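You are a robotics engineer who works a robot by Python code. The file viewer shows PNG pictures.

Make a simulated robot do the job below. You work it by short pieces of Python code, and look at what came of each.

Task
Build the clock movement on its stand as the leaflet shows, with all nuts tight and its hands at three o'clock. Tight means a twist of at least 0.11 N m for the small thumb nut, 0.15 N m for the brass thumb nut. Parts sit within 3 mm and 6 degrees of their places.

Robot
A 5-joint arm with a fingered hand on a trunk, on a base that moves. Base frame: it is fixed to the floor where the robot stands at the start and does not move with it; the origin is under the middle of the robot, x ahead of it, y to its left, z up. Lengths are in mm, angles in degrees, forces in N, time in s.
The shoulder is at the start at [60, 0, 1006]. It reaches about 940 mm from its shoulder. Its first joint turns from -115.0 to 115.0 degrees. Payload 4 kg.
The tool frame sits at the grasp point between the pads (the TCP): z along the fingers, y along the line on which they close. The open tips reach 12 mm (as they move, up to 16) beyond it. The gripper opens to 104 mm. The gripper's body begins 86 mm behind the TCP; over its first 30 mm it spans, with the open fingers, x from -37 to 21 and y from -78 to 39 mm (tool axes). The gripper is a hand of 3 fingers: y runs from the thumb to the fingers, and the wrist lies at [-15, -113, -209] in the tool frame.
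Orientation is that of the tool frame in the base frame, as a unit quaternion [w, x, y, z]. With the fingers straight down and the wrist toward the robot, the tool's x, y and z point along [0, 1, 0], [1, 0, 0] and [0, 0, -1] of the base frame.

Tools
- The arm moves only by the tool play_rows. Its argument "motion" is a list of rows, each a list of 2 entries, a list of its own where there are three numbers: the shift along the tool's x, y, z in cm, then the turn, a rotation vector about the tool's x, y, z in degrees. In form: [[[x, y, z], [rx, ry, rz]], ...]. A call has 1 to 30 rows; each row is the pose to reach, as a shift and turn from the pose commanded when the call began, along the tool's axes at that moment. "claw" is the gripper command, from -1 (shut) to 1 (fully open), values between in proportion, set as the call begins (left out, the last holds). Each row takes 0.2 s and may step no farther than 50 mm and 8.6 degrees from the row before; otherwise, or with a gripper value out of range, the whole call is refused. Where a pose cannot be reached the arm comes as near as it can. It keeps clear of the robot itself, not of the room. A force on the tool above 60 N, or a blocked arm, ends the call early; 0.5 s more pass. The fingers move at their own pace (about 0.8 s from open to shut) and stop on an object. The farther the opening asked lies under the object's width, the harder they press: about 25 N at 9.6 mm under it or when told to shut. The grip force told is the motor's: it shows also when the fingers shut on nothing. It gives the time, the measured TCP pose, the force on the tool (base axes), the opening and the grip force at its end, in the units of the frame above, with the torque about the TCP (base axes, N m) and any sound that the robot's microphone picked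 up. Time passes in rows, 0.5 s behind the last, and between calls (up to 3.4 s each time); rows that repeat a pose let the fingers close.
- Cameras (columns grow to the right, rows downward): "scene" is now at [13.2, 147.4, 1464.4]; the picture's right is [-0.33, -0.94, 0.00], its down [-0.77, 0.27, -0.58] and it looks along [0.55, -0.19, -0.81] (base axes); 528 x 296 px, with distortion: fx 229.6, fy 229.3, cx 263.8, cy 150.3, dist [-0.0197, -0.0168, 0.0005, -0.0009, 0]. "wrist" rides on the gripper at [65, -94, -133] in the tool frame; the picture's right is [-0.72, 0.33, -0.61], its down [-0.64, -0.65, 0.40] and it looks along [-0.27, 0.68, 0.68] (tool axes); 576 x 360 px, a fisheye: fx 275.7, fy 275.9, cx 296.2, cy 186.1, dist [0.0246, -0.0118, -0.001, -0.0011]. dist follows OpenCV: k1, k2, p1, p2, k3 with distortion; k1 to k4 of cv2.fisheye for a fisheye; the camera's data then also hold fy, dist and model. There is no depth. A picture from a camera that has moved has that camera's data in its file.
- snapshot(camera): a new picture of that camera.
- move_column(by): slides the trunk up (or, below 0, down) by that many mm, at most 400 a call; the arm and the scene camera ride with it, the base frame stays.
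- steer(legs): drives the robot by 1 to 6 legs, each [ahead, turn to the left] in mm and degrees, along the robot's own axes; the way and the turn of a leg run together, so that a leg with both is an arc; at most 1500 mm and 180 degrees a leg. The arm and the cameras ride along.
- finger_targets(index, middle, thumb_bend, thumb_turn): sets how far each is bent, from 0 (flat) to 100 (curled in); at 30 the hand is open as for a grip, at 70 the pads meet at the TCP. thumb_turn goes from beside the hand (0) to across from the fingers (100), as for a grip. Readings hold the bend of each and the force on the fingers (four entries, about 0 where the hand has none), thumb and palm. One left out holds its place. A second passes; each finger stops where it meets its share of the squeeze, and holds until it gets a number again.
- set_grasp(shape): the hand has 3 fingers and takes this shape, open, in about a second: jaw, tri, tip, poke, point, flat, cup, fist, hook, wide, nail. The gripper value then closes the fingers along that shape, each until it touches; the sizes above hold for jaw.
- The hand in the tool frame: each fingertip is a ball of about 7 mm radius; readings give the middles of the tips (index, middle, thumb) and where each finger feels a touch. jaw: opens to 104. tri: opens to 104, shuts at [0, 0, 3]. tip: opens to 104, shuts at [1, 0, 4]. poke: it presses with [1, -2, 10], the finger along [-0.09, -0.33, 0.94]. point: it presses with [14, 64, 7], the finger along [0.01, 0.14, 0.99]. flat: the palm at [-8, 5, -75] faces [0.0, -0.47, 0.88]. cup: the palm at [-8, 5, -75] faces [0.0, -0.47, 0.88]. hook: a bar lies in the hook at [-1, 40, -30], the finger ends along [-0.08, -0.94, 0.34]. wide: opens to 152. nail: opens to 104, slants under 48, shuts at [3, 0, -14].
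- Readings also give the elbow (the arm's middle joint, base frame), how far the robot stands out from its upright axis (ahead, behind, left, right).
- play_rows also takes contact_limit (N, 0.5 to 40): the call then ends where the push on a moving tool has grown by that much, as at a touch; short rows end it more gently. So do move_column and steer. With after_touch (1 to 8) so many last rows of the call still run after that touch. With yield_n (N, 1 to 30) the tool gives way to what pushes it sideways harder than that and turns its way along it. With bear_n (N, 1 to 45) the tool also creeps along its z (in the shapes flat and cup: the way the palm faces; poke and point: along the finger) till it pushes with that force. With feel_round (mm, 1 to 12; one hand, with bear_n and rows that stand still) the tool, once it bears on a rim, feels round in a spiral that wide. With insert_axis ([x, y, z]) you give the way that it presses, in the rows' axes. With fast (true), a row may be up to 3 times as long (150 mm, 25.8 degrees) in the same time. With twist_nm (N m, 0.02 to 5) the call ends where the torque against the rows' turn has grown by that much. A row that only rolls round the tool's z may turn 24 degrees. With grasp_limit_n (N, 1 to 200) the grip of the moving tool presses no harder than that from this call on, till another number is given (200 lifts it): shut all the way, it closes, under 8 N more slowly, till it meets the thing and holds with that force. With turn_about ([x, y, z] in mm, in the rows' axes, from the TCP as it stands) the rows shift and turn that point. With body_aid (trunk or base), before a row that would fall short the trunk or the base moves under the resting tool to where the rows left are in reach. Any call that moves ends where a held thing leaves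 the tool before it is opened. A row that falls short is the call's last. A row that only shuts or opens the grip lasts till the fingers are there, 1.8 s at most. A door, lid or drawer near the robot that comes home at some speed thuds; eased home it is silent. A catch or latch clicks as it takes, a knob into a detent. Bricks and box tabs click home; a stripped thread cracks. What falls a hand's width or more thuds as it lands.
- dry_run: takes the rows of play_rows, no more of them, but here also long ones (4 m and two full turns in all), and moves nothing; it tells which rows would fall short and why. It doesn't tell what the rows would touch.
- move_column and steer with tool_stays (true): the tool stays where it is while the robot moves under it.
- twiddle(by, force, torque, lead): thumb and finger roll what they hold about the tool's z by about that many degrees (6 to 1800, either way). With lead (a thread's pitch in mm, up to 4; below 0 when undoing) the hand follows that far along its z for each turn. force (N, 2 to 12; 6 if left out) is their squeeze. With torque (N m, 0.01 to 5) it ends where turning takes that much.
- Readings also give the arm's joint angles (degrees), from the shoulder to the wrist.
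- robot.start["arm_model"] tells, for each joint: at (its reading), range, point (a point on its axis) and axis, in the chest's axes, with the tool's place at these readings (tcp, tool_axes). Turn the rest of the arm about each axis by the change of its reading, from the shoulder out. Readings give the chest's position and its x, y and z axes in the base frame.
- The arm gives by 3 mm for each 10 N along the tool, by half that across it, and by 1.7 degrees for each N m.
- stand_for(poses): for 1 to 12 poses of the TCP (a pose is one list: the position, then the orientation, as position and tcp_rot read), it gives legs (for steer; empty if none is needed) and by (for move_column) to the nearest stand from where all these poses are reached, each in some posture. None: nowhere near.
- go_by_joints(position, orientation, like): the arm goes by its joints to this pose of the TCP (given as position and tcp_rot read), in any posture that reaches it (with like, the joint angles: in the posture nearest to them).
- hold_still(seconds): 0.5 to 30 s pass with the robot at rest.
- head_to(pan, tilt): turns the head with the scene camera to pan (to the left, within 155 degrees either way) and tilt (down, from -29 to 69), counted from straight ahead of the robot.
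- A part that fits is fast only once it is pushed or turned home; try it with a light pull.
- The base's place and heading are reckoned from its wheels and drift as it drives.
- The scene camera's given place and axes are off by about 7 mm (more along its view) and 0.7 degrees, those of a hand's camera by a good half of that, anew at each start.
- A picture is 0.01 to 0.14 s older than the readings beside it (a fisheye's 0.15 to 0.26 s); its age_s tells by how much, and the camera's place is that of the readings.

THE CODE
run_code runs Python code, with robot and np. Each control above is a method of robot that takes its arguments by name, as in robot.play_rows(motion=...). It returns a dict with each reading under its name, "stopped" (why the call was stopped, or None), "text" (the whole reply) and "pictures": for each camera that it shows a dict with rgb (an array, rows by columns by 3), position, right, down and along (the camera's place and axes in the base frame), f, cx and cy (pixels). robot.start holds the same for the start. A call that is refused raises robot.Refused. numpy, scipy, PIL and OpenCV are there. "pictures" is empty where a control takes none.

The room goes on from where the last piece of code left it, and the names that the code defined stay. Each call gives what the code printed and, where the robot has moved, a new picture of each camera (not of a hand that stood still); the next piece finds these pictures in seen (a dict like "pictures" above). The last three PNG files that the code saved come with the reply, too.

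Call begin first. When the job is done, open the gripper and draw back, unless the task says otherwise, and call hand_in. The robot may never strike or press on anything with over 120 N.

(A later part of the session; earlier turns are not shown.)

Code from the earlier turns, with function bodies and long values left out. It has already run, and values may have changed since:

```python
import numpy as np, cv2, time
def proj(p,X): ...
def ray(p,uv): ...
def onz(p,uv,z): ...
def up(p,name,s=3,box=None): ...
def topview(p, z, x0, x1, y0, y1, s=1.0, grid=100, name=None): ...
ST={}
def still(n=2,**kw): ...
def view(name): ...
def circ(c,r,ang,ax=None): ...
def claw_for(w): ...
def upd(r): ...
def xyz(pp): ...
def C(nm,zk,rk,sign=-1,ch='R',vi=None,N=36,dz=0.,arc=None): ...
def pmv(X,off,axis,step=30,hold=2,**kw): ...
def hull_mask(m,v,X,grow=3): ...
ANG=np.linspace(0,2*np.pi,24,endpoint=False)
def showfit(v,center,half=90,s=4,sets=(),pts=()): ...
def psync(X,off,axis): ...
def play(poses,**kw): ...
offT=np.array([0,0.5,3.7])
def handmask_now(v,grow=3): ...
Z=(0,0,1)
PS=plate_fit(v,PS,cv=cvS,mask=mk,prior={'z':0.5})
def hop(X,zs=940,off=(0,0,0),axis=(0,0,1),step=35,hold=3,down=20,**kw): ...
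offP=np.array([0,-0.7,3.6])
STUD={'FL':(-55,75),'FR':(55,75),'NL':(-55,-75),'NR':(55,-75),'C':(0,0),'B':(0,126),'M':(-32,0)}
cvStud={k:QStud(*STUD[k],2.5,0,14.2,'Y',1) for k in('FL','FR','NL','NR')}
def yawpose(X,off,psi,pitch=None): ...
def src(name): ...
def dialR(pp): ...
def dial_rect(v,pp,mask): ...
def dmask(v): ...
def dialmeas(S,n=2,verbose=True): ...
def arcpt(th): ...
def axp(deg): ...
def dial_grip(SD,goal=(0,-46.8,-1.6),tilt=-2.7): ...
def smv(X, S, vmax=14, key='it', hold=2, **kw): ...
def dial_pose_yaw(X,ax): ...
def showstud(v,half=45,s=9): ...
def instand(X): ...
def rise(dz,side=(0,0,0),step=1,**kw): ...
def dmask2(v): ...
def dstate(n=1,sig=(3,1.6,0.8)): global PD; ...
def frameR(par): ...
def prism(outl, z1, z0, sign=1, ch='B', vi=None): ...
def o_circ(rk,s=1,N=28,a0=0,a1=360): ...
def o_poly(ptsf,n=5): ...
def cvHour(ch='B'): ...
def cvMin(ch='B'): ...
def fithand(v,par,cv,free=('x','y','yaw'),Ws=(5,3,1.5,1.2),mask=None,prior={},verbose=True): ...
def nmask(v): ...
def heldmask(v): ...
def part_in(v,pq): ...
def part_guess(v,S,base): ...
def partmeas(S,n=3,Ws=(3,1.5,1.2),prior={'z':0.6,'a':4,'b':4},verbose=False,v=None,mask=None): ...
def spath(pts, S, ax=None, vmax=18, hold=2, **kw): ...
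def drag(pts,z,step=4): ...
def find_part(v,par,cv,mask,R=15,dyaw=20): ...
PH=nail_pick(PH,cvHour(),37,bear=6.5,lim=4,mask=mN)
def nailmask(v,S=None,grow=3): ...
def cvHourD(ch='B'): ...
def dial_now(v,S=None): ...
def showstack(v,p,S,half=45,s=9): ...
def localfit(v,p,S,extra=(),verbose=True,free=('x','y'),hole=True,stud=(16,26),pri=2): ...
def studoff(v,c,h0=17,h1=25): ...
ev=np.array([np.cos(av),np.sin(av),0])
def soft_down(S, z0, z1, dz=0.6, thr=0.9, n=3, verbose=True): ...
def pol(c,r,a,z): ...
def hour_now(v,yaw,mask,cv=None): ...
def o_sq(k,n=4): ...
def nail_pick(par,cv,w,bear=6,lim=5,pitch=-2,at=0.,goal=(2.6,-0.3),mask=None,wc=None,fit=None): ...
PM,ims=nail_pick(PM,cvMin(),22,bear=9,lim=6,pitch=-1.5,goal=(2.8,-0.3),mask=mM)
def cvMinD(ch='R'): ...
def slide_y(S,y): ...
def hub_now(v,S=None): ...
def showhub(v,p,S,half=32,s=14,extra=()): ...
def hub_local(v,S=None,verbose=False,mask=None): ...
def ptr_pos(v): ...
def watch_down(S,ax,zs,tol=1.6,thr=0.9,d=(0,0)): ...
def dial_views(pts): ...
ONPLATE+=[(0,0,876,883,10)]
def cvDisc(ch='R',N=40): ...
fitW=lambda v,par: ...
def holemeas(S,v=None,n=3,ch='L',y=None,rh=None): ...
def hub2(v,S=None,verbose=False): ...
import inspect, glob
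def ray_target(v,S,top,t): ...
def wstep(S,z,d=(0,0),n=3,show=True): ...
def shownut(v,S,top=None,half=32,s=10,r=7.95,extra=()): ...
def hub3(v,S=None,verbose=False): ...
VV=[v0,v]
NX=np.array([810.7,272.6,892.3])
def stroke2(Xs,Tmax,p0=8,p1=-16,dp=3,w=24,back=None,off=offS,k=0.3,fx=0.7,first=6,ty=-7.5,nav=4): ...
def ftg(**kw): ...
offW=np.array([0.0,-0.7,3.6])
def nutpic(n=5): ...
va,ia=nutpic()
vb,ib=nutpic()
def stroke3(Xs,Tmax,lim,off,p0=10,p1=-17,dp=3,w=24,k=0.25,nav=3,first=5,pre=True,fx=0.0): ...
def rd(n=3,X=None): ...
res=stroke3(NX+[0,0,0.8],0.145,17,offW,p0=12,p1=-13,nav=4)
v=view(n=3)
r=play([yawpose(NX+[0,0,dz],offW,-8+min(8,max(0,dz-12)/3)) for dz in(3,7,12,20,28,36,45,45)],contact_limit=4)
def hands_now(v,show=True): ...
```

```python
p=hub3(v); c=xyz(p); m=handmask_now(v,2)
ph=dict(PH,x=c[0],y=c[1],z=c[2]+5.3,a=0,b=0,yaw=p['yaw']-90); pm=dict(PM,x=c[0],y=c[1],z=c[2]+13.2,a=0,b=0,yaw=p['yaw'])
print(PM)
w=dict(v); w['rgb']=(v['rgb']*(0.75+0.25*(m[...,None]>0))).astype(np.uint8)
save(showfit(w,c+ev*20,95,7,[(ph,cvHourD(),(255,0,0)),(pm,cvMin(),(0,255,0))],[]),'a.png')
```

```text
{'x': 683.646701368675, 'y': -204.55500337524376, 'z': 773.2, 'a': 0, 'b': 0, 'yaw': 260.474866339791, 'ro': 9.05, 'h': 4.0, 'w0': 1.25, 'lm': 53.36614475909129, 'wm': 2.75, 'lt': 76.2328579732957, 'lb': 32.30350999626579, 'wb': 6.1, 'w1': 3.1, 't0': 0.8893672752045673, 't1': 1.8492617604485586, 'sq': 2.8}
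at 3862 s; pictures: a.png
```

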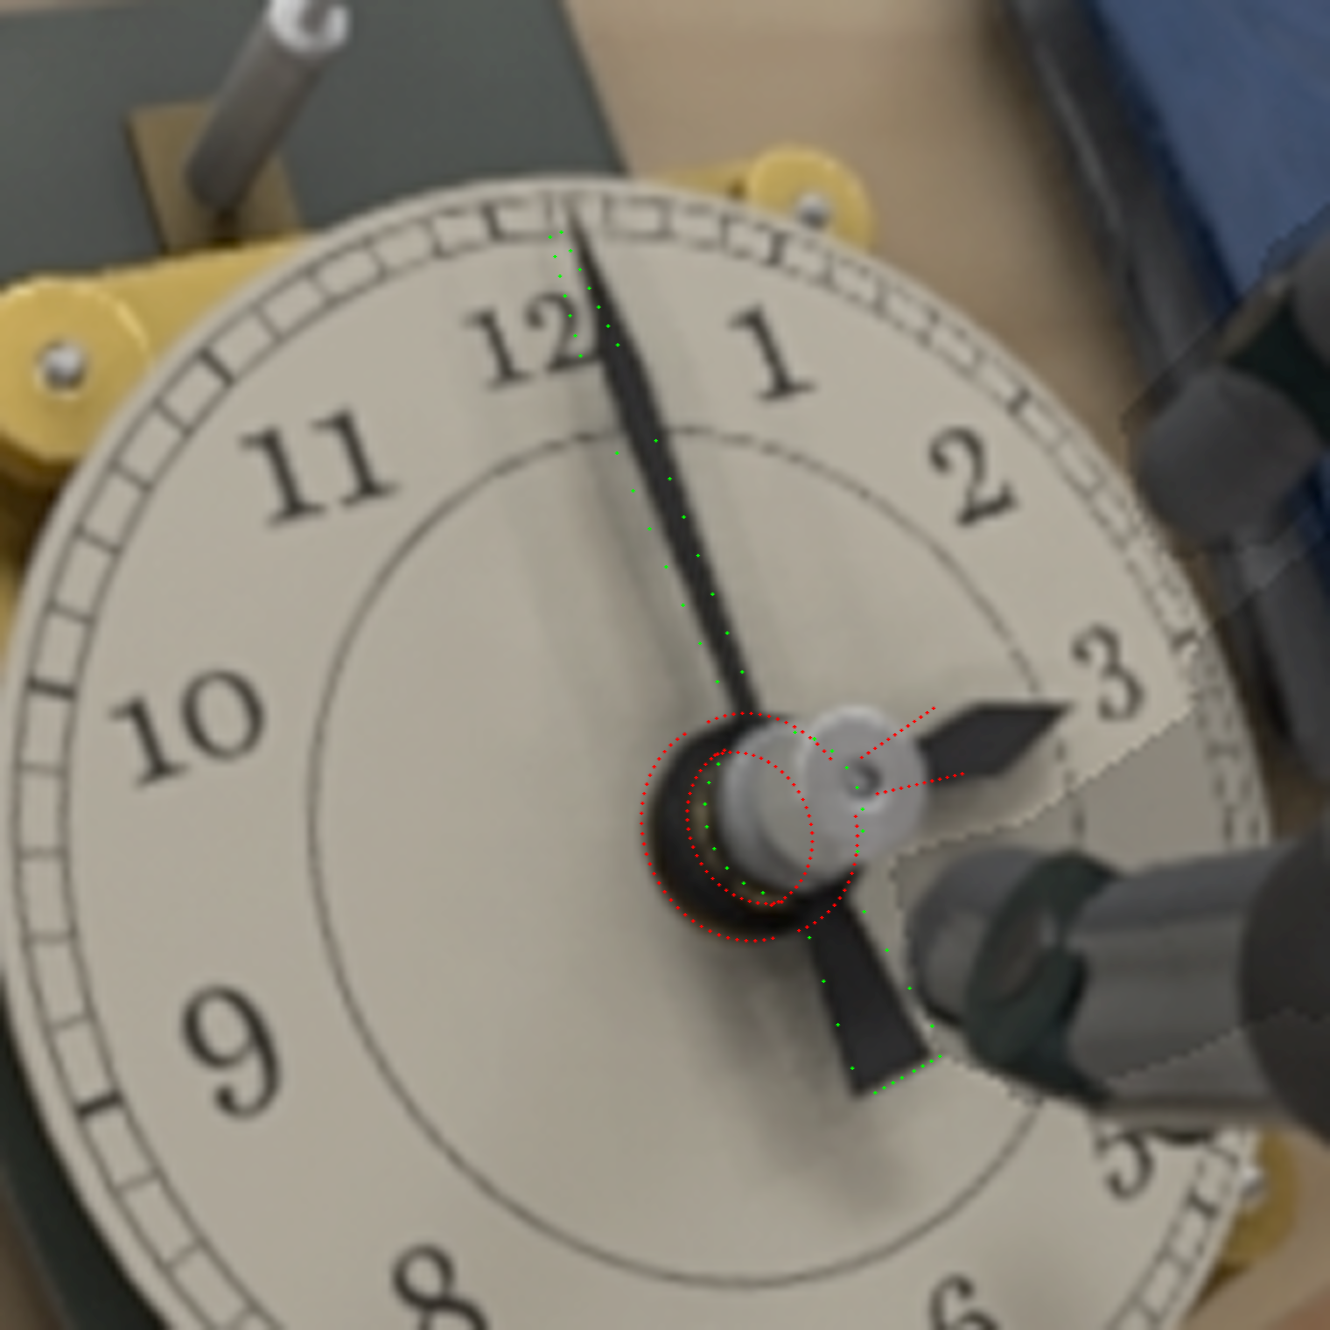

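```python
def cvHtip(ch='B'): return [prism(o_poly(lambda p:[(26,p['w0']+(p['wm']-p['w0'])*(26-13)/(p['lm']-13)),(p['lm'],p['wm']),(p['lt'],0)],6),'t0','t1',1,ch)]
def hands_now(v,show=True):
    p=hub3(v); c=xyz(p); m=handmask_now(v,1); hull_mask(m,v,np.vstack([circ(c+[0,0,14],9,ANG),circ(c+[0,0,28],8,ANG)]),1)
    ph=dict(PH,x=c[0],y=c[1],z=c[2]+5.3,a=0,b=0,yaw=p['yaw']-90)
    ph=fithand(v,ph,cvHtip(),free=('yaw',),mask=m,Ws=(4,2.5,1.5,1.2))
    pm=dict(PM,x=c[0],y=c[1],z=c[2]+13.2,a=0,b=0,yaw=p['yaw']-1.5)
    pm=fithand(v,pm,cvMin()[2:],free=('yaw','z'),mask=m,Ws=(3,2.5,1.5,1.2),prior={'z':1.0})
    print('dial',c,round(p['yaw'],2),'hour off',round(ph['yaw']-p['yaw']+90,2),'minute off',round(pm['yaw']-p['yaw'],2),'dz',round(pm['z']-c[2],1))
    return showfit(v,c+ev*20,95,6,[(ph,cvHourD()[:1]+cvHtip(),(255,0,0)),(pm,cvMin()[2:],(0,255,0))],[])
save(hands_now(v),'a.png')
```

```text
yaw=95.17±0.24 | n 19 med 0.44
yaw=185.97±0.16 z=881.16±0.20 | n 42 med 0.12
dial [810.04 272.5  868.22] 188.5 hour off -3.32 minute off -2.53 dz 12.9
at 3862 s; pictures: a.png
```

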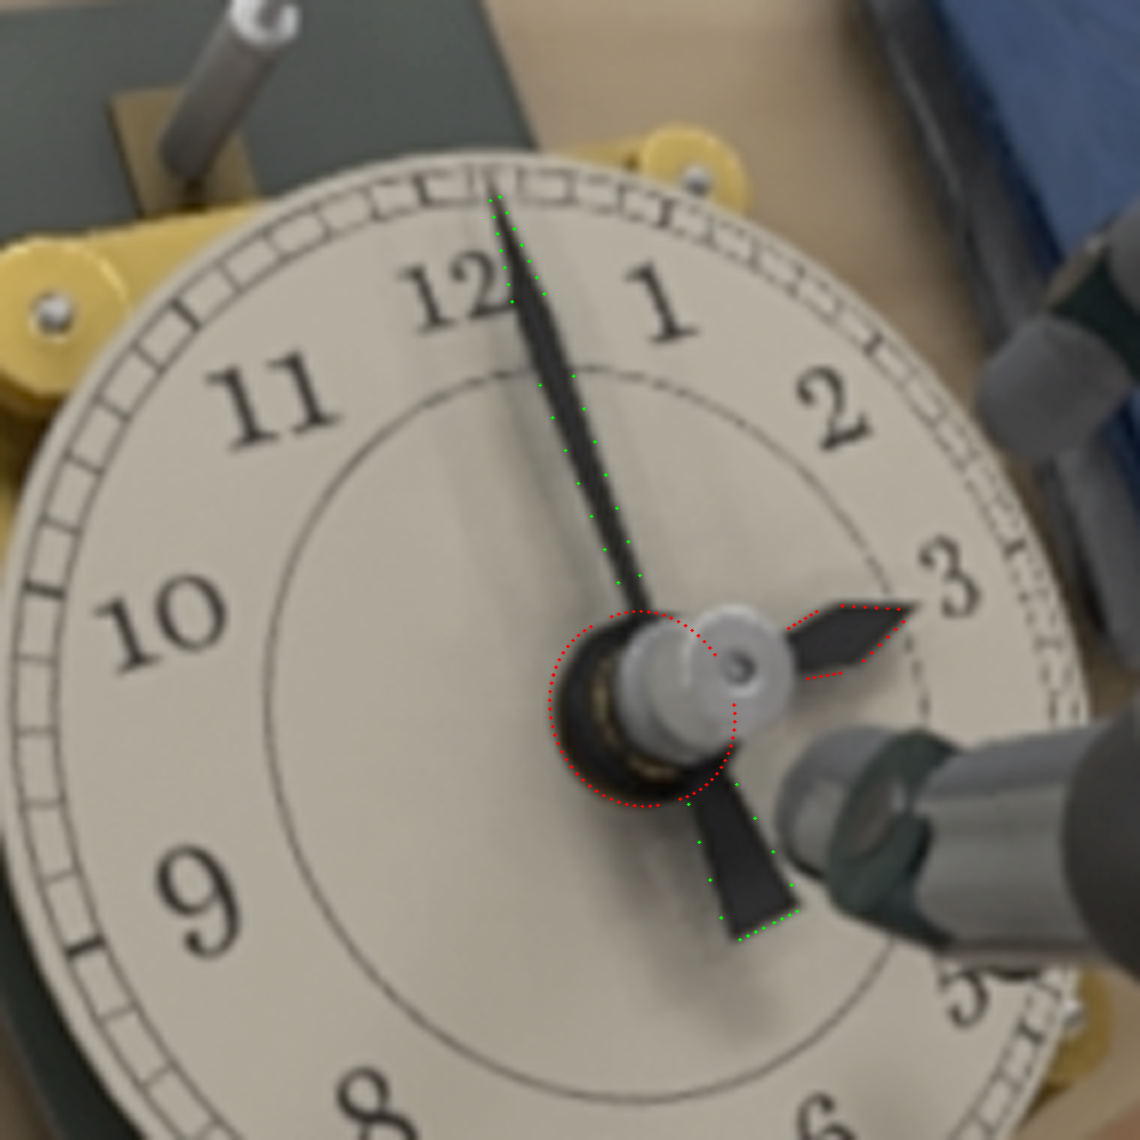

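```python
for nm_,w in (('before twiddle',VV[0]),('after 1 turn',VV[1]),('after seat',VV[-1]),('va',va),('vb',vb)):
    try: print(nm_); hands_now(w)
    except Exception as e: print('err',e)
ims=[]
for d in ([-20,-25,62],[-45,5,62]):
    pmv(np.r_[NX[:2],868.4]+d,offP,Z,step=12,hold=3); w=view(n=4); ims.append(hands_now(w)[::4,::4] if 0 else cv2.resize(hands_now(w),(880,880)))
save(np.hstack(ims),'a.png')
```

```text
before twiddle
yaw=97.57±0.32 | n 4 med 0.07
yaw=188.26±0.27 z=882.03±0.31 | n 28 med 0.13
dial [810.95 272.26 868.73] 188.34 hour off -0.77 minute off -0.08 dz 13.3
after 1 turn
yaw=97.44±0.29 | n 8 med 0.19
yaw=188.22±0.26 z=882.00±0.30 | n 28 med 0.11
dial [810.98 272.28 868.72] 188.34 hour off -0.9 minute off -0.12 dz 13.3
after seat
err need at least one array to concatenate
va
yaw=97.43±0.30 | n 5 med 0.07
yaw=186.81±0.27 z=881.86±0.30 | n 28 med 0.09
dial [810.57 272.88 868.7 ] 188.41 hour off -0.97 minute off -1.6 dz 13.2
vb
yaw=96.76±0.37 | n 4 med 0.15
yaw=186.38±0.28 z=881.94±0.31 | n 28 med 0.14
dial [810.54 272.87 868.71] 188.41 hour off -1.66 minute off -2.03 dz 13.2
Traceback (most recent call last):
  File "code460", line 6, in <module>
    pmv(np.r_[NX[:2],868.4]+d,offP,Z,step=12,hold=3); w=view(n=4); ims.append(hands_now(w)[::4,::4] if 0 else cv2.resize(hands_now(w),(880,880)))
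                                                                                                                         ~~~~~~~~~^^^
  File "code459", line 5, in hands_now
    ph=fithand(v,ph,cvHtip(),free=('yaw',),mask=m,Ws=(4,2.5,1.5,1.2))
  File "code371", line 4, in fithand
    pp,_,_,O=efit([v],par,list(free),cv,Ws=Ws,campri=None,mask=handmask_now(v,2) if mask is None else mask,prior=prior,verbose=verbose); return pp
             ~~~~^^^^^^^^^^^^^^^^^^^^^^^^^^^^^^^^^^^^^^^^^^^^^^^^^^^^^^^^^^^^^^^^^^^^^^^^^^^^^^^^^^^^^^^^^^^^^^^^^^^^^^^^^^^^^^^^^^^^^^
ValueError: need at least one array to concatenate
at 3863 s; pictures: scene, wrist
```

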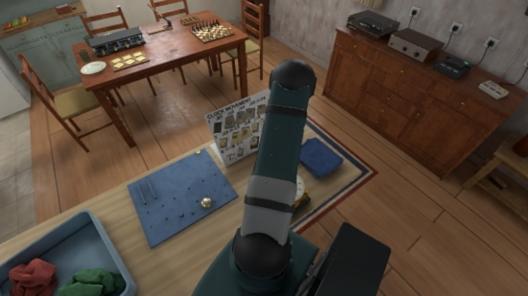

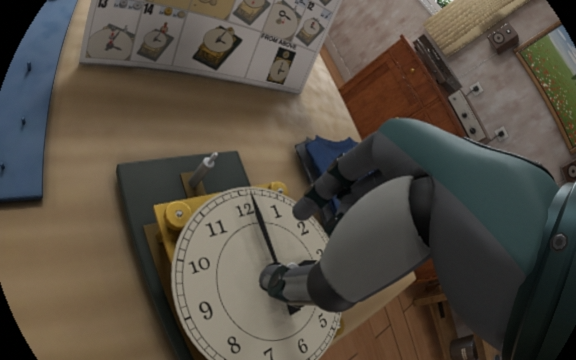

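```python
XB=np.array([643.,-63,793.5])
hop(np.r_[XB[:2],860],zs=945,off=offP,hold=1)
upd(robot.set_grasp(shape='tri')); still(6,claw=claw_for(80),grasp_limit_n=200)
psync(XB+[0,0,50],offT,Z); still(3)
ey=ST['cmd'][1][:,1].copy(); ex=ST['cmd'][1][:,0].copy()
VB=[]
for d in (np.array([0,0,50.]), ex*40-ey*30+[0,0,40], ex*10-ey*70+[0,0,30], ex*60+ey*30+[0,0,40]):
    pmv(XB+d,offT,Z,step=12,hold=3); VB.append(view(n=4)); VB[-1]['mask']=handmask_now(VB[-1])
ims=[]
for w in VB:
    u,vv=proj(w,XB-[0,0,12])[0]; u=int(np.clip(u,55,520));vv=int(np.clip(vv,55,304))
    ims.append(gain(up(w,None,8,(u-55,vv-55,u+55,vv+55)),1.3))
save(np.hstack(ims[:2]),'a.png'); save(np.hstack(ims[2:]),'b.png')
```

```text
at 3879 s; pictures: scene, wrist, a.png, b.png
```

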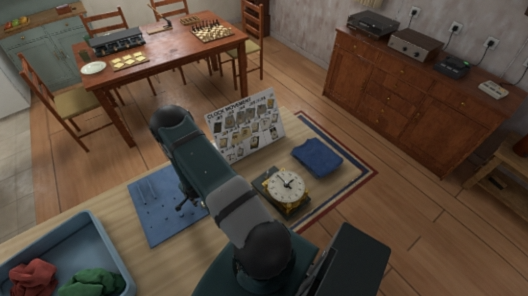

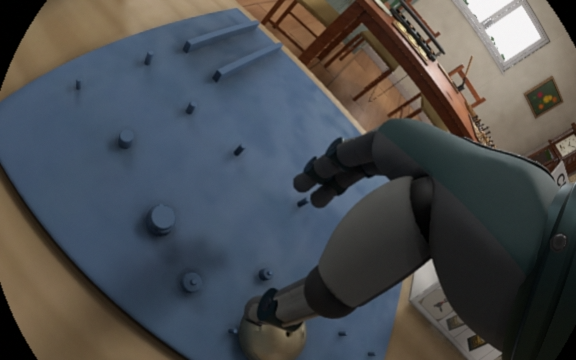

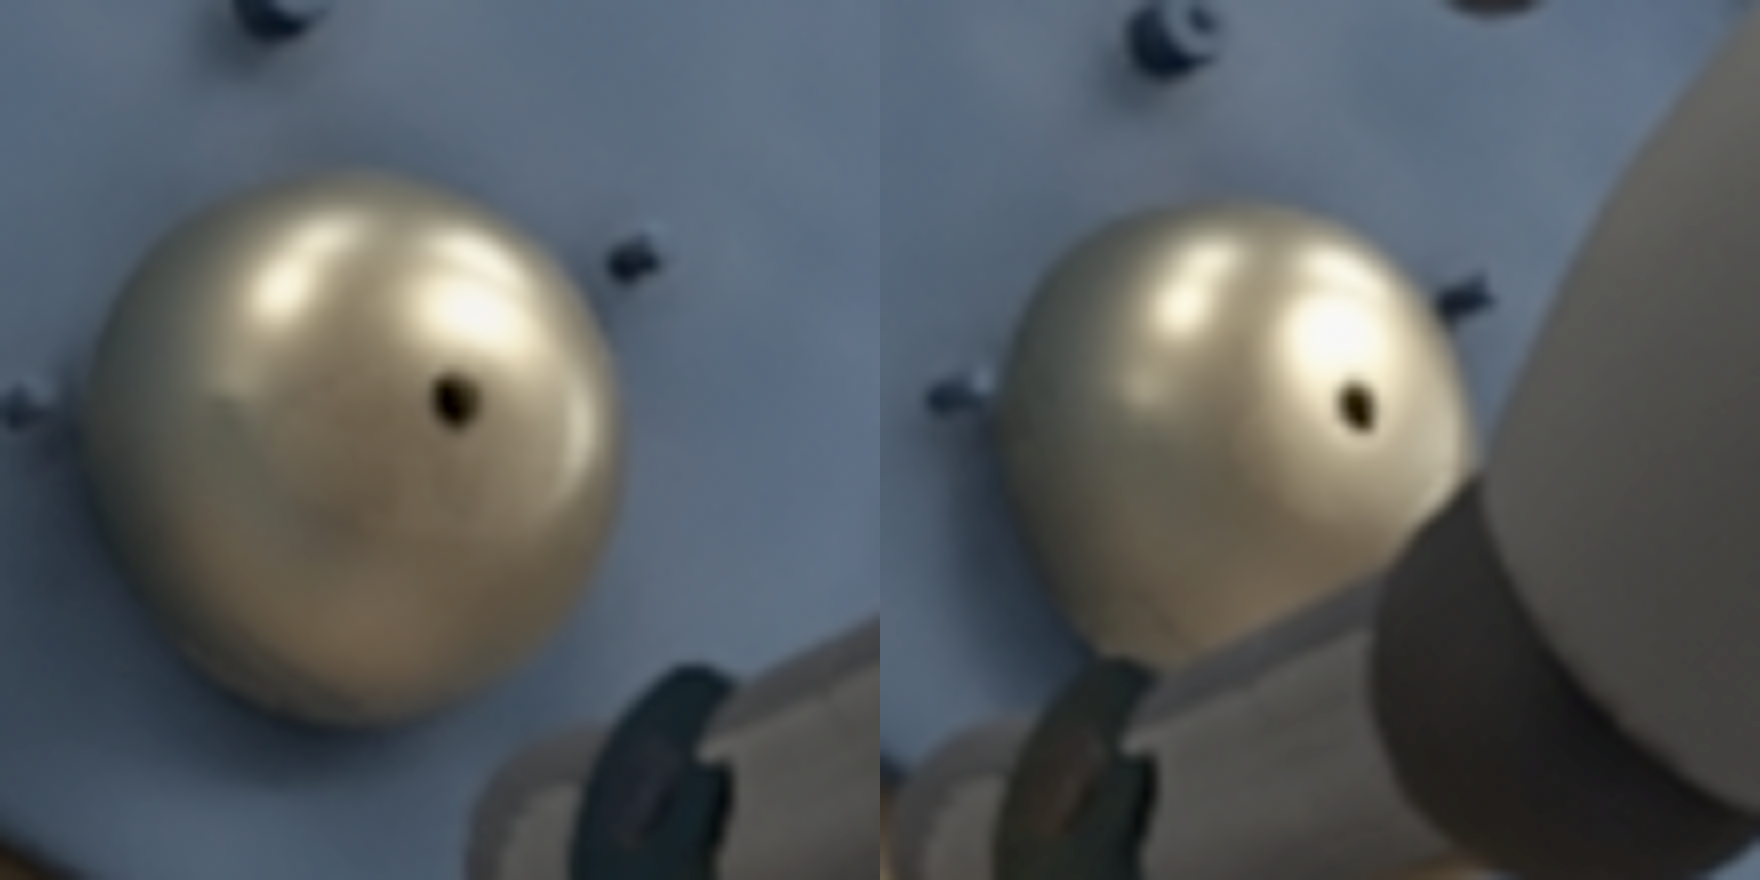

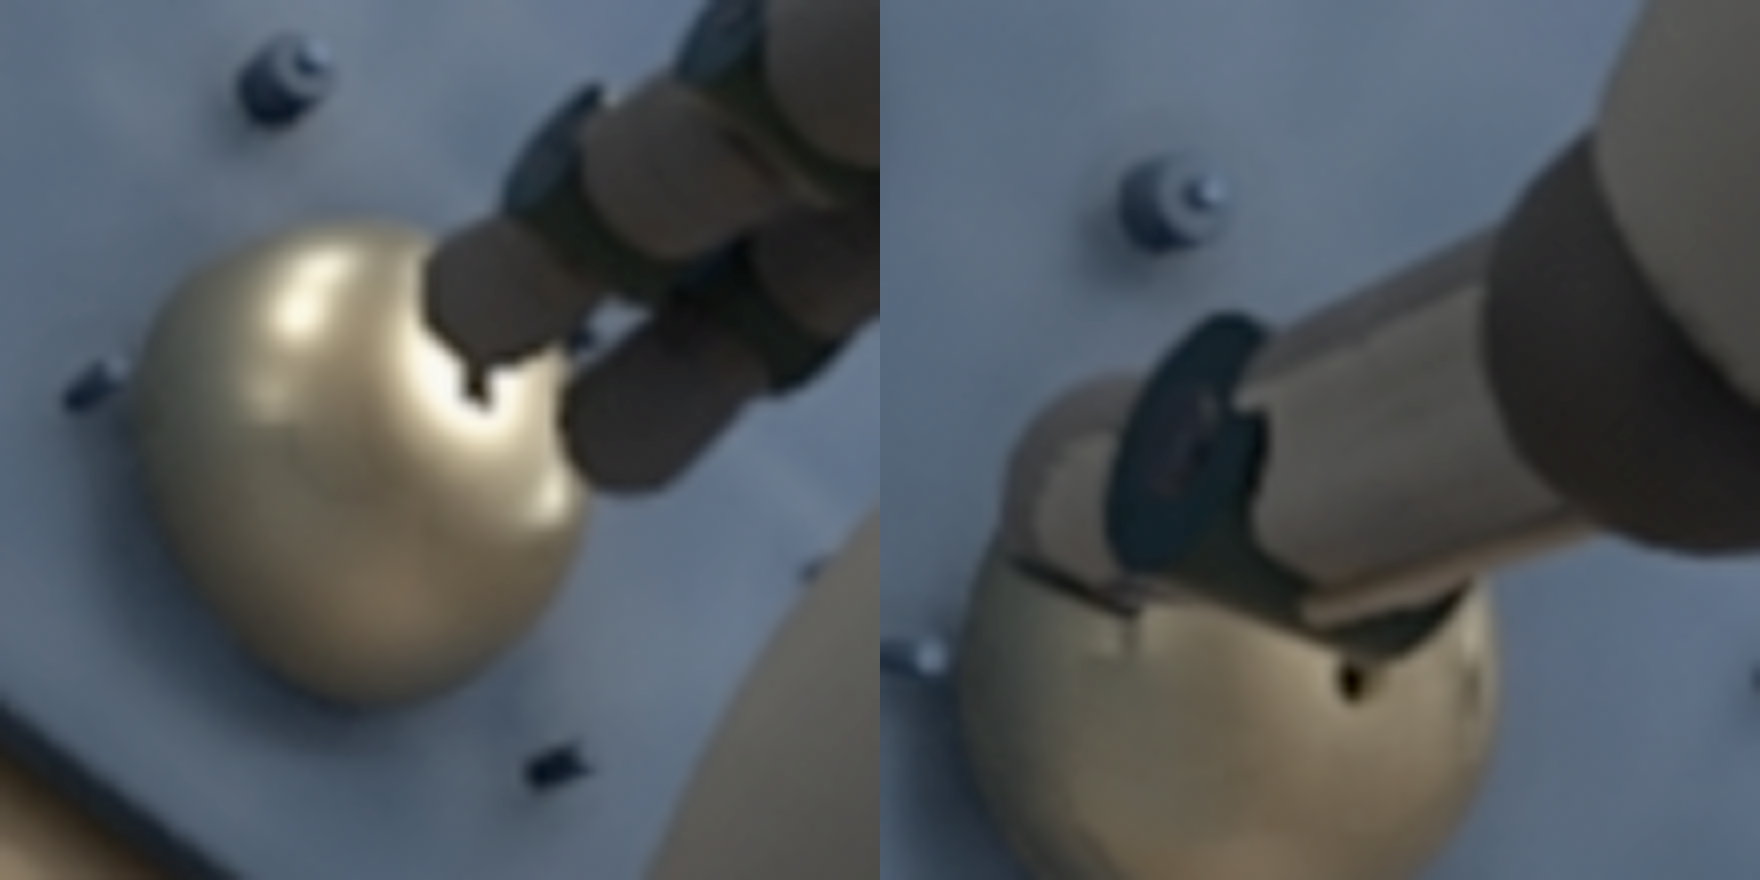

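```python
from scipy.optimize import least_squares
from scipy.ndimage import map_coordinates,gaussian_filter
src('onz'); src('ray')
hp=dict(x=XB[0],y=XB[1],z=XB[2],rh=2.5,a=0,b=0)
cvBh=[C('','z','rh',1,'L',None,20)]
def darkspot(w,X,R=7):
    u,vv=proj(w,X)[0]; L=w['rgb'].astype(float).mean(2); u0,v0=int(round(u)),int(round(vv)); pat=gaussian_filter(L,1.0)[v0-R:v0+R+1,u0-R:u0+R+1]
    j,i=np.unravel_index(np.argmin(pat),pat.shape); u0+=i-R; v0+=j-R; pat=L[v0-4:v0+5,u0-4:u0+5]; wt=np.clip(np.percentile(pat,45)*0.8-pat,0,None); jj,ii=np.mgrid[-4:5,-4:5]
    return np.array([u0+(wt*ii).sum()/wt.sum(),v0+(wt*jj).sum()/wt.sum()])
use=[VB[0],VB[1],VB[3]]; px=[darkspot(w,XB,5) for w in use]; print(px)
r=least_squares(lambda X: np.concatenate([proj(w,X)[0]-q for w,q in zip(use,px)]),XB); print(r.x,r.fun)
```

```text
(p, uv, z)
# lib.py
# lib.py
[array([242.12, 254.92]), array([302.23, 256.6 ]), array([292.83, 327.7 ])]
[640.63 -65.74 788.74] [ 2.66 -0.81  0.92 -0.8  -3.44  1.35]
at 3879 s; pictures: none, as the robot has not moved
```

```python
for d in (ex*55-ey*110+[0,0,15], -ex*25-ey*20+[0,0,45]):
    pmv(XB+d,offT,Z,step=15,hold=3); VB.append(view(n=4)); VB[-1]['mask']=handmask_now(VB[-1])
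ims=[]
for w in VB[4:]:
    u,vv=proj(w,XB-[0,0,12])[0]; u=int(np.clip(u,55,520));vv=int(np.clip(vv,55,304)); print(u,vv)
    ims.append(gain(up(w,None,8,(u-55,vv-55,u+55,vv+55)),1.3))
save(np.hstack(ims),'a.png')
use=[VB[0],VB[1],VB[3],VB[5]]; px=[darkspot(w,XB,3) for w in use]; print(px,[proj(w,XB)[0] for w in use])
r=least_squares(lambda X: np.concatenate([proj(w,X)[0]-q for w,q in zip(use,px)]),XB); print(r.x,r.fun)
```

```text
358 210
230 220
code462:9: RuntimeWarning: invalid value encountered in scalar divide
  return np.array([u0+(wt*ii).sum()/wt.sum(),v0+(wt*jj).sum()/wt.sum()])
[array([242.99, 255.09]), array([302.31, 256.62]), array([289.9 , 330.38]), array([nan, nan])] [array([249.04, 257.37]), array([307.77, 258.69]), array([294.22, 333.51]), array([237.51, 215.95])]
Traceback (most recent call last):
  File "code463", line 9, in <module>
    r=least_squares(lambda X: np.concatenate([proj(w,X)[0]-q for w,q in zip(use,px)]),XB); print(r.x,r.fun)
ValueError: Residuals are not finite in the initial point.
at 3885 s; pictures: scene, wrist, a.png
```

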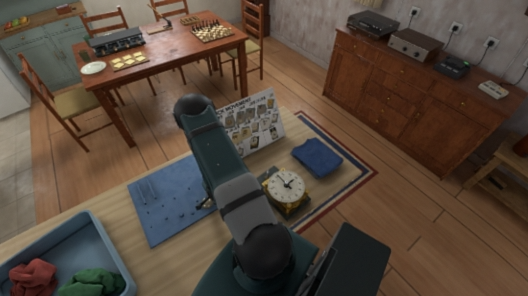

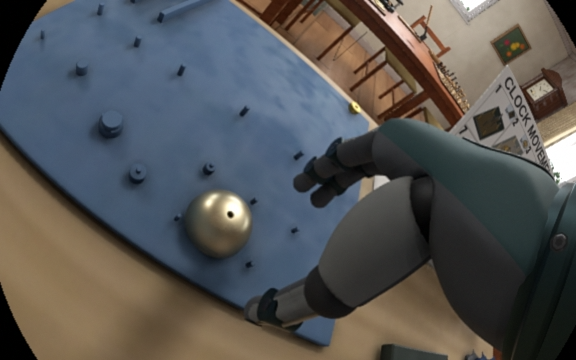

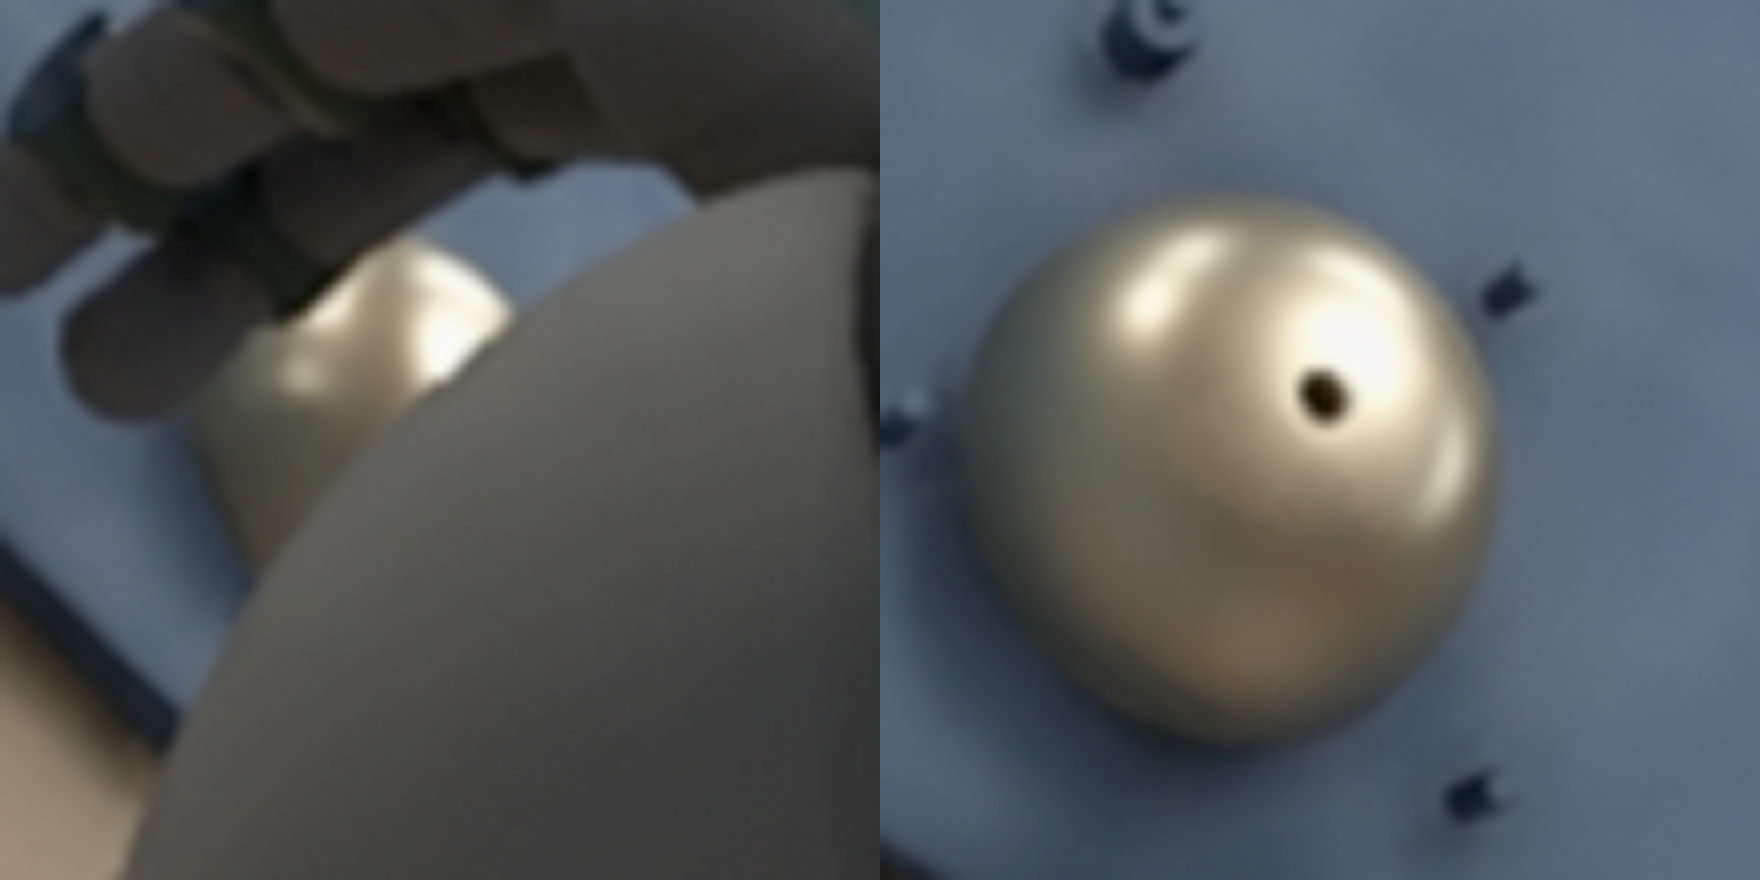

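```python
def spot(w,uv):
    L=w['rgb'].astype(float).mean(2); u0,v0=int(round(uv[0])),int(round(uv[1])); pat=L[v0-4:v0+5,u0-4:u0+5]; wt=np.clip(pat.min()+0.55*(np.percentile(pat,60)-pat.min())-pat,0,None); jj,ii=np.mgrid[-4:5,-4:5]
    return np.array([u0+(wt*ii).sum()/wt.sum(),v0+(wt*jj).sum()/wt.sum()])
use=[VB[0],VB[1],VB[5]]; px=[spot(VB[0],(243,255)),spot(VB[1],(302.3,256.6)),spot(VB[5],(230,214))]
u4=int(np.clip(proj(VB[3],XB-[0,0,12])[0][0],55,520)); use.append(VB[3]); px.append(np.array([u4-55+472/8-0.5,249+682/8-0.5]))
r=least_squares(lambda X: np.concatenate([proj(w,X)[0]-q for w,q in zip(use,px)]),XB); print(px,r.x,r.fun); HB=r.x
def bell_sil(w,c,R0=45,N=72,mask=None):
    a=w['rgb'].astype(float); s=gaussian_filter((a[...,0]-a[...,2])/(a[...,0]+a[...,2]+10),0.6); uc=proj(w,c)[0]; pts=[]
    for t in np.linspace(0,2*np.pi,N,endpoint=False):
        rr=np.arange(18,R0+12,0.2); q=uc[None]+rr[:,None]*[np.cos(t),np.sin(t)]
        if q[:,1].max()>358: continue
        val=map_coordinates(s,[q[:,1],q[:,0]],order=1); k=np.where(val<-0.075)[0]
        if len(k)==0 or k[0]<10: continue
        k=k[0]; mk=w['mask'] if mask is None else mask
        if mk[int(q[k,1]),int(q[k,0])]==0: continue
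        pts.append(q[k])
    return np.array(pts)
SB=[(w,bell_sil(w,HB-[0,0,14])) for w in (VB[0],VB[1],VB[2],VB[5])]
def dome(pp,n=40):
    t=np.linspace(0,np.pi/2,n); r_=pp[3]*np.cos(t)**(2/pp[5]); z=pp[2]-pp[4]+pp[4]*np.sin(t)**(2/pp[5]); return r_,z
def silres(pp,w,pts):
    r_,z=dome(pp); d=ray(w,pts); t=(z[None,:]-w['position'][2])/d[:,2:3]; X=w['position'][None,None,:2]+t[...,None]*d[:,None,:2]
    return ((np.linalg.norm(X-pp[:2],axis=2)-r_[None])*np.abs(d[:,2:3])).min(1)
f=lambda pp: np.concatenate([silres(pp,w,q) for w,q in SB]+[3*(proj(w,pp[:3])[0]-q)*0.7 for w,q in zip(use,px)])
r=least_squares(f,[HB[0],HB[1],HB[2],28,24,2.0],loss='soft_l1',f_scale=0.4); PB=r.x; print(PB,'rim z',PB[2]-PB[4],np.median(abs(r.fun)))
ims=[]
for w,q in SB:
    rr,zz=dome(PB,7); im=showfit(w,HB-[0,0,13],50,4,[],[(circ(np.r_[PB[:2],z],r_,ANG),(255,0,0)) for r_,z in zip(rr[:-1],zz[:-1])]+[(w['position']+ray(w,q)*200,(0,255,0))]); ims.append(im)
save(np.hstack(ims),'a.png')
```

```text
[array([242.06, 254.94]), array([302.23, 256.64]), array([229.85, 214.2 ]), array([287.5 , 333.75])] [646.84 -69.44 795.62] [-0.46  0.87  0.21  0.06  0.01 -0.37  0.26 -0.54]
[645.03 -68.3  792.73  28.39  23.83   2.74] rim z 768.8948805183938 0.3119474136893672
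at 3885 s; pictures: a.png
```

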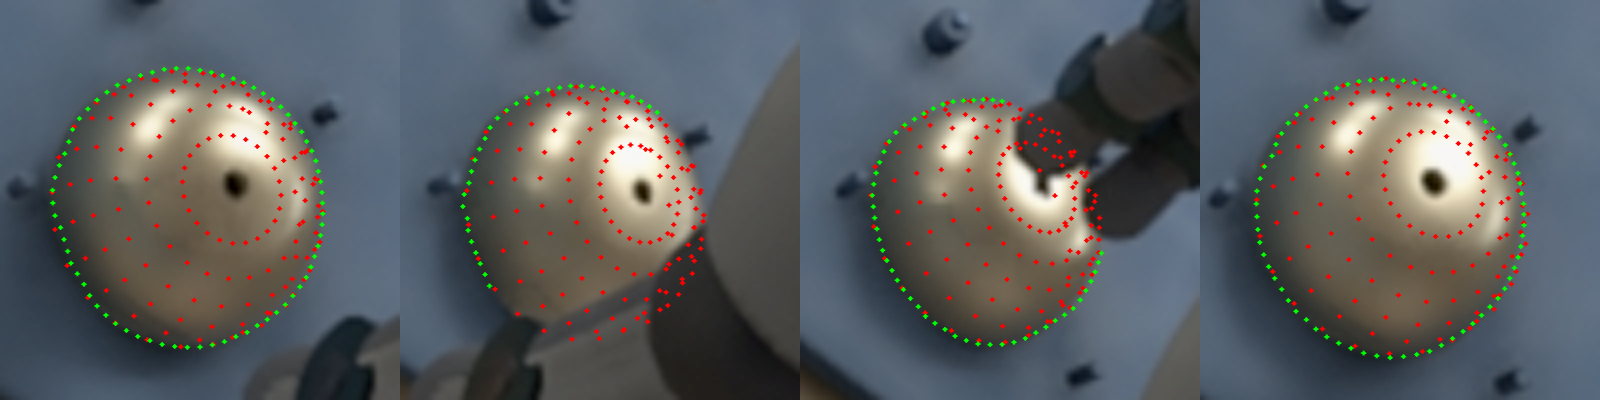

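```python
w=VB[5]
for nm_,uvb,uvt in (('A',(177.2,218.5),(179.5,216.3)),('B',(252,202.3),(255,199.5)),('C',(248,265),(251.5,263.5)),('D',(207.5,171),(210.5,166))):
    b=onz(w,np.array([uvb]),771)[0]; best=min(np.arange(771,790,0.25),key=lambda z: np.linalg.norm(onz(w,np.array([uvt]),z)[0][:2]-b[:2]))
    d=b[:2]-PB[:2]; print(nm_,b.round(1),'top',best,'tool xy',round(d@ex[:2],1),round(d@ey[:2],1))
print(ex,ey)
save(topview(VB[5],772,590,700,-125,-15,s=7,grid=20),'a.png')
```

```text
A [664.6 -98.5 771. ] top 777.0 tool xy 30.6 -18.9
B [608.4 -52.2 771. ] top 777.0 tool xy -16.9 36.2
C [662.  -29.5 771. ] top 777.25 tool xy -38.4 -17.8
D [ 611.7 -101.4  771. ] top 779.5 tool xy 32.3 34.1
[ 0.02 -1.   -0.  ] [-1.   -0.02 -0.  ]
at 3885 s; pictures: a.png
```

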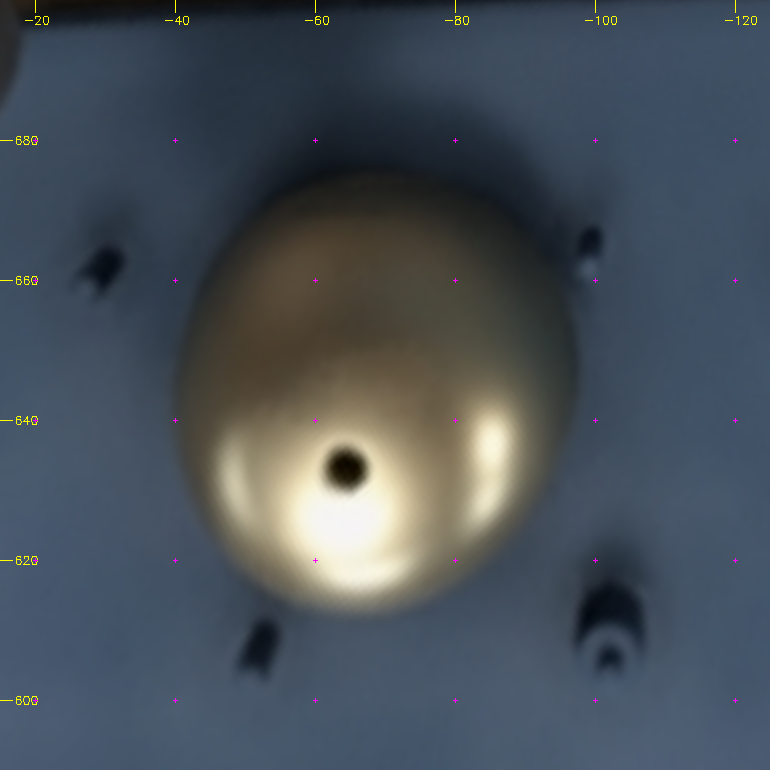

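```python
print({k:np.round(v,1) for k,v in STUD.items()}); print({k:(round(float(x),1)) for k,x in PS.items()}); print(list(cvStud.keys()))
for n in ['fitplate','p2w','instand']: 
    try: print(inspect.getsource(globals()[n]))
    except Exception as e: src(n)
print(type(ONPLATE), len(ONPLATE))
import re
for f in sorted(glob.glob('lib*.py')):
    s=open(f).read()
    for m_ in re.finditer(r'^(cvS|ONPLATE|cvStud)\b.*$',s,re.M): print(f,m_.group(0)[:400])
```

```text
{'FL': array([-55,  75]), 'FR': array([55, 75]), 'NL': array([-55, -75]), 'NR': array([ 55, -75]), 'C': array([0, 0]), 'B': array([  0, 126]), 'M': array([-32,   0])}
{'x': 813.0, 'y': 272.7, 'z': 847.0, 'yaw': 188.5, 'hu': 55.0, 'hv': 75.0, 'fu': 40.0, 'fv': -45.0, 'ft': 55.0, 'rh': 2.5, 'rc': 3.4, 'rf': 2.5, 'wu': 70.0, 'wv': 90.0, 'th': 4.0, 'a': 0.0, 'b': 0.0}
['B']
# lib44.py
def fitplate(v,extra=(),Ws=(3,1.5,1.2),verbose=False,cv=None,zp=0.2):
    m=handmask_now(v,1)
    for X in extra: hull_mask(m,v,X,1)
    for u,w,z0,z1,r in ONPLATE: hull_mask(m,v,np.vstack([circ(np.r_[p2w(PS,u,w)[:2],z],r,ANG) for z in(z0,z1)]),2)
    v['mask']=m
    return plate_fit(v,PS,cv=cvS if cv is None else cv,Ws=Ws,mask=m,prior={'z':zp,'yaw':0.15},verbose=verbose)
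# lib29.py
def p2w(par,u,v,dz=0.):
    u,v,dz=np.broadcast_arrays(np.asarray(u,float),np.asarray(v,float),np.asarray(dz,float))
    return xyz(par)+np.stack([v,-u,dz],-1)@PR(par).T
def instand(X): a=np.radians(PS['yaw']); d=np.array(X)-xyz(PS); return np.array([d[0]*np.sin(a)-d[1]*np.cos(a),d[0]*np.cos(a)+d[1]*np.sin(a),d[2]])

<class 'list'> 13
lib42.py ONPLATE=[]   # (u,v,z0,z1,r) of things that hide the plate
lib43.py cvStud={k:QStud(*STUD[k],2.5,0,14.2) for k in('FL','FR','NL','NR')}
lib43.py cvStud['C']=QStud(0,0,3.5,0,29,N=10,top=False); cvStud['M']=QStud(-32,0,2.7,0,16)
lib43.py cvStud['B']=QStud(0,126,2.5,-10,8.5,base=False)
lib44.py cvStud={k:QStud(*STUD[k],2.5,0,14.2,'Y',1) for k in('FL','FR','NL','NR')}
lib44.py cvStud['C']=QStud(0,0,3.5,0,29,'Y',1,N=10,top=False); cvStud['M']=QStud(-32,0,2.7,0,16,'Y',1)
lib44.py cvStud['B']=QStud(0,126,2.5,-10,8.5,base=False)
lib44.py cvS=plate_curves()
at 3885 s; pictures: none, as the robot has not moved
```

```python
XP=np.array([686.,253,856])
hop(np.r_[XP[:2],935],zs=945,off=offT,hold=1); psync(XP+[0,0,60],offT,Z); still(3)
ey=ST['cmd'][1][:,1].copy(); ex=ST['cmd'][1][:,0].copy()
VP=[]
for d in (np.array([0,0,60.]), ex*30-ey*25+[0,0,60], -ex*25+ey*10+[0,0,45], ex*50+ey*20+[0,0,40]):
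    pmv(XP+d,offT,Z,step=12,hold=3); VP.append(view(n=4)); VP[-1]['mask']=handmask_now(VP[-1])
ims=[]
for w in VP:
    u,vv=proj(w,XP-[0,0,25])[0]; u=int(np.clip(u,85,490));vv=int(np.clip(vv,85,274))
    ims.append(gain(up(w,None,5,(u-85,vv-85,u+85,vv+85)),1.3))
save(np.hstack(ims[:2]),'a.png'); save(np.hstack(ims[2:]),'b.png')
```

```text
at 3896 s; pictures: scene, wrist, a.png, b.png
```

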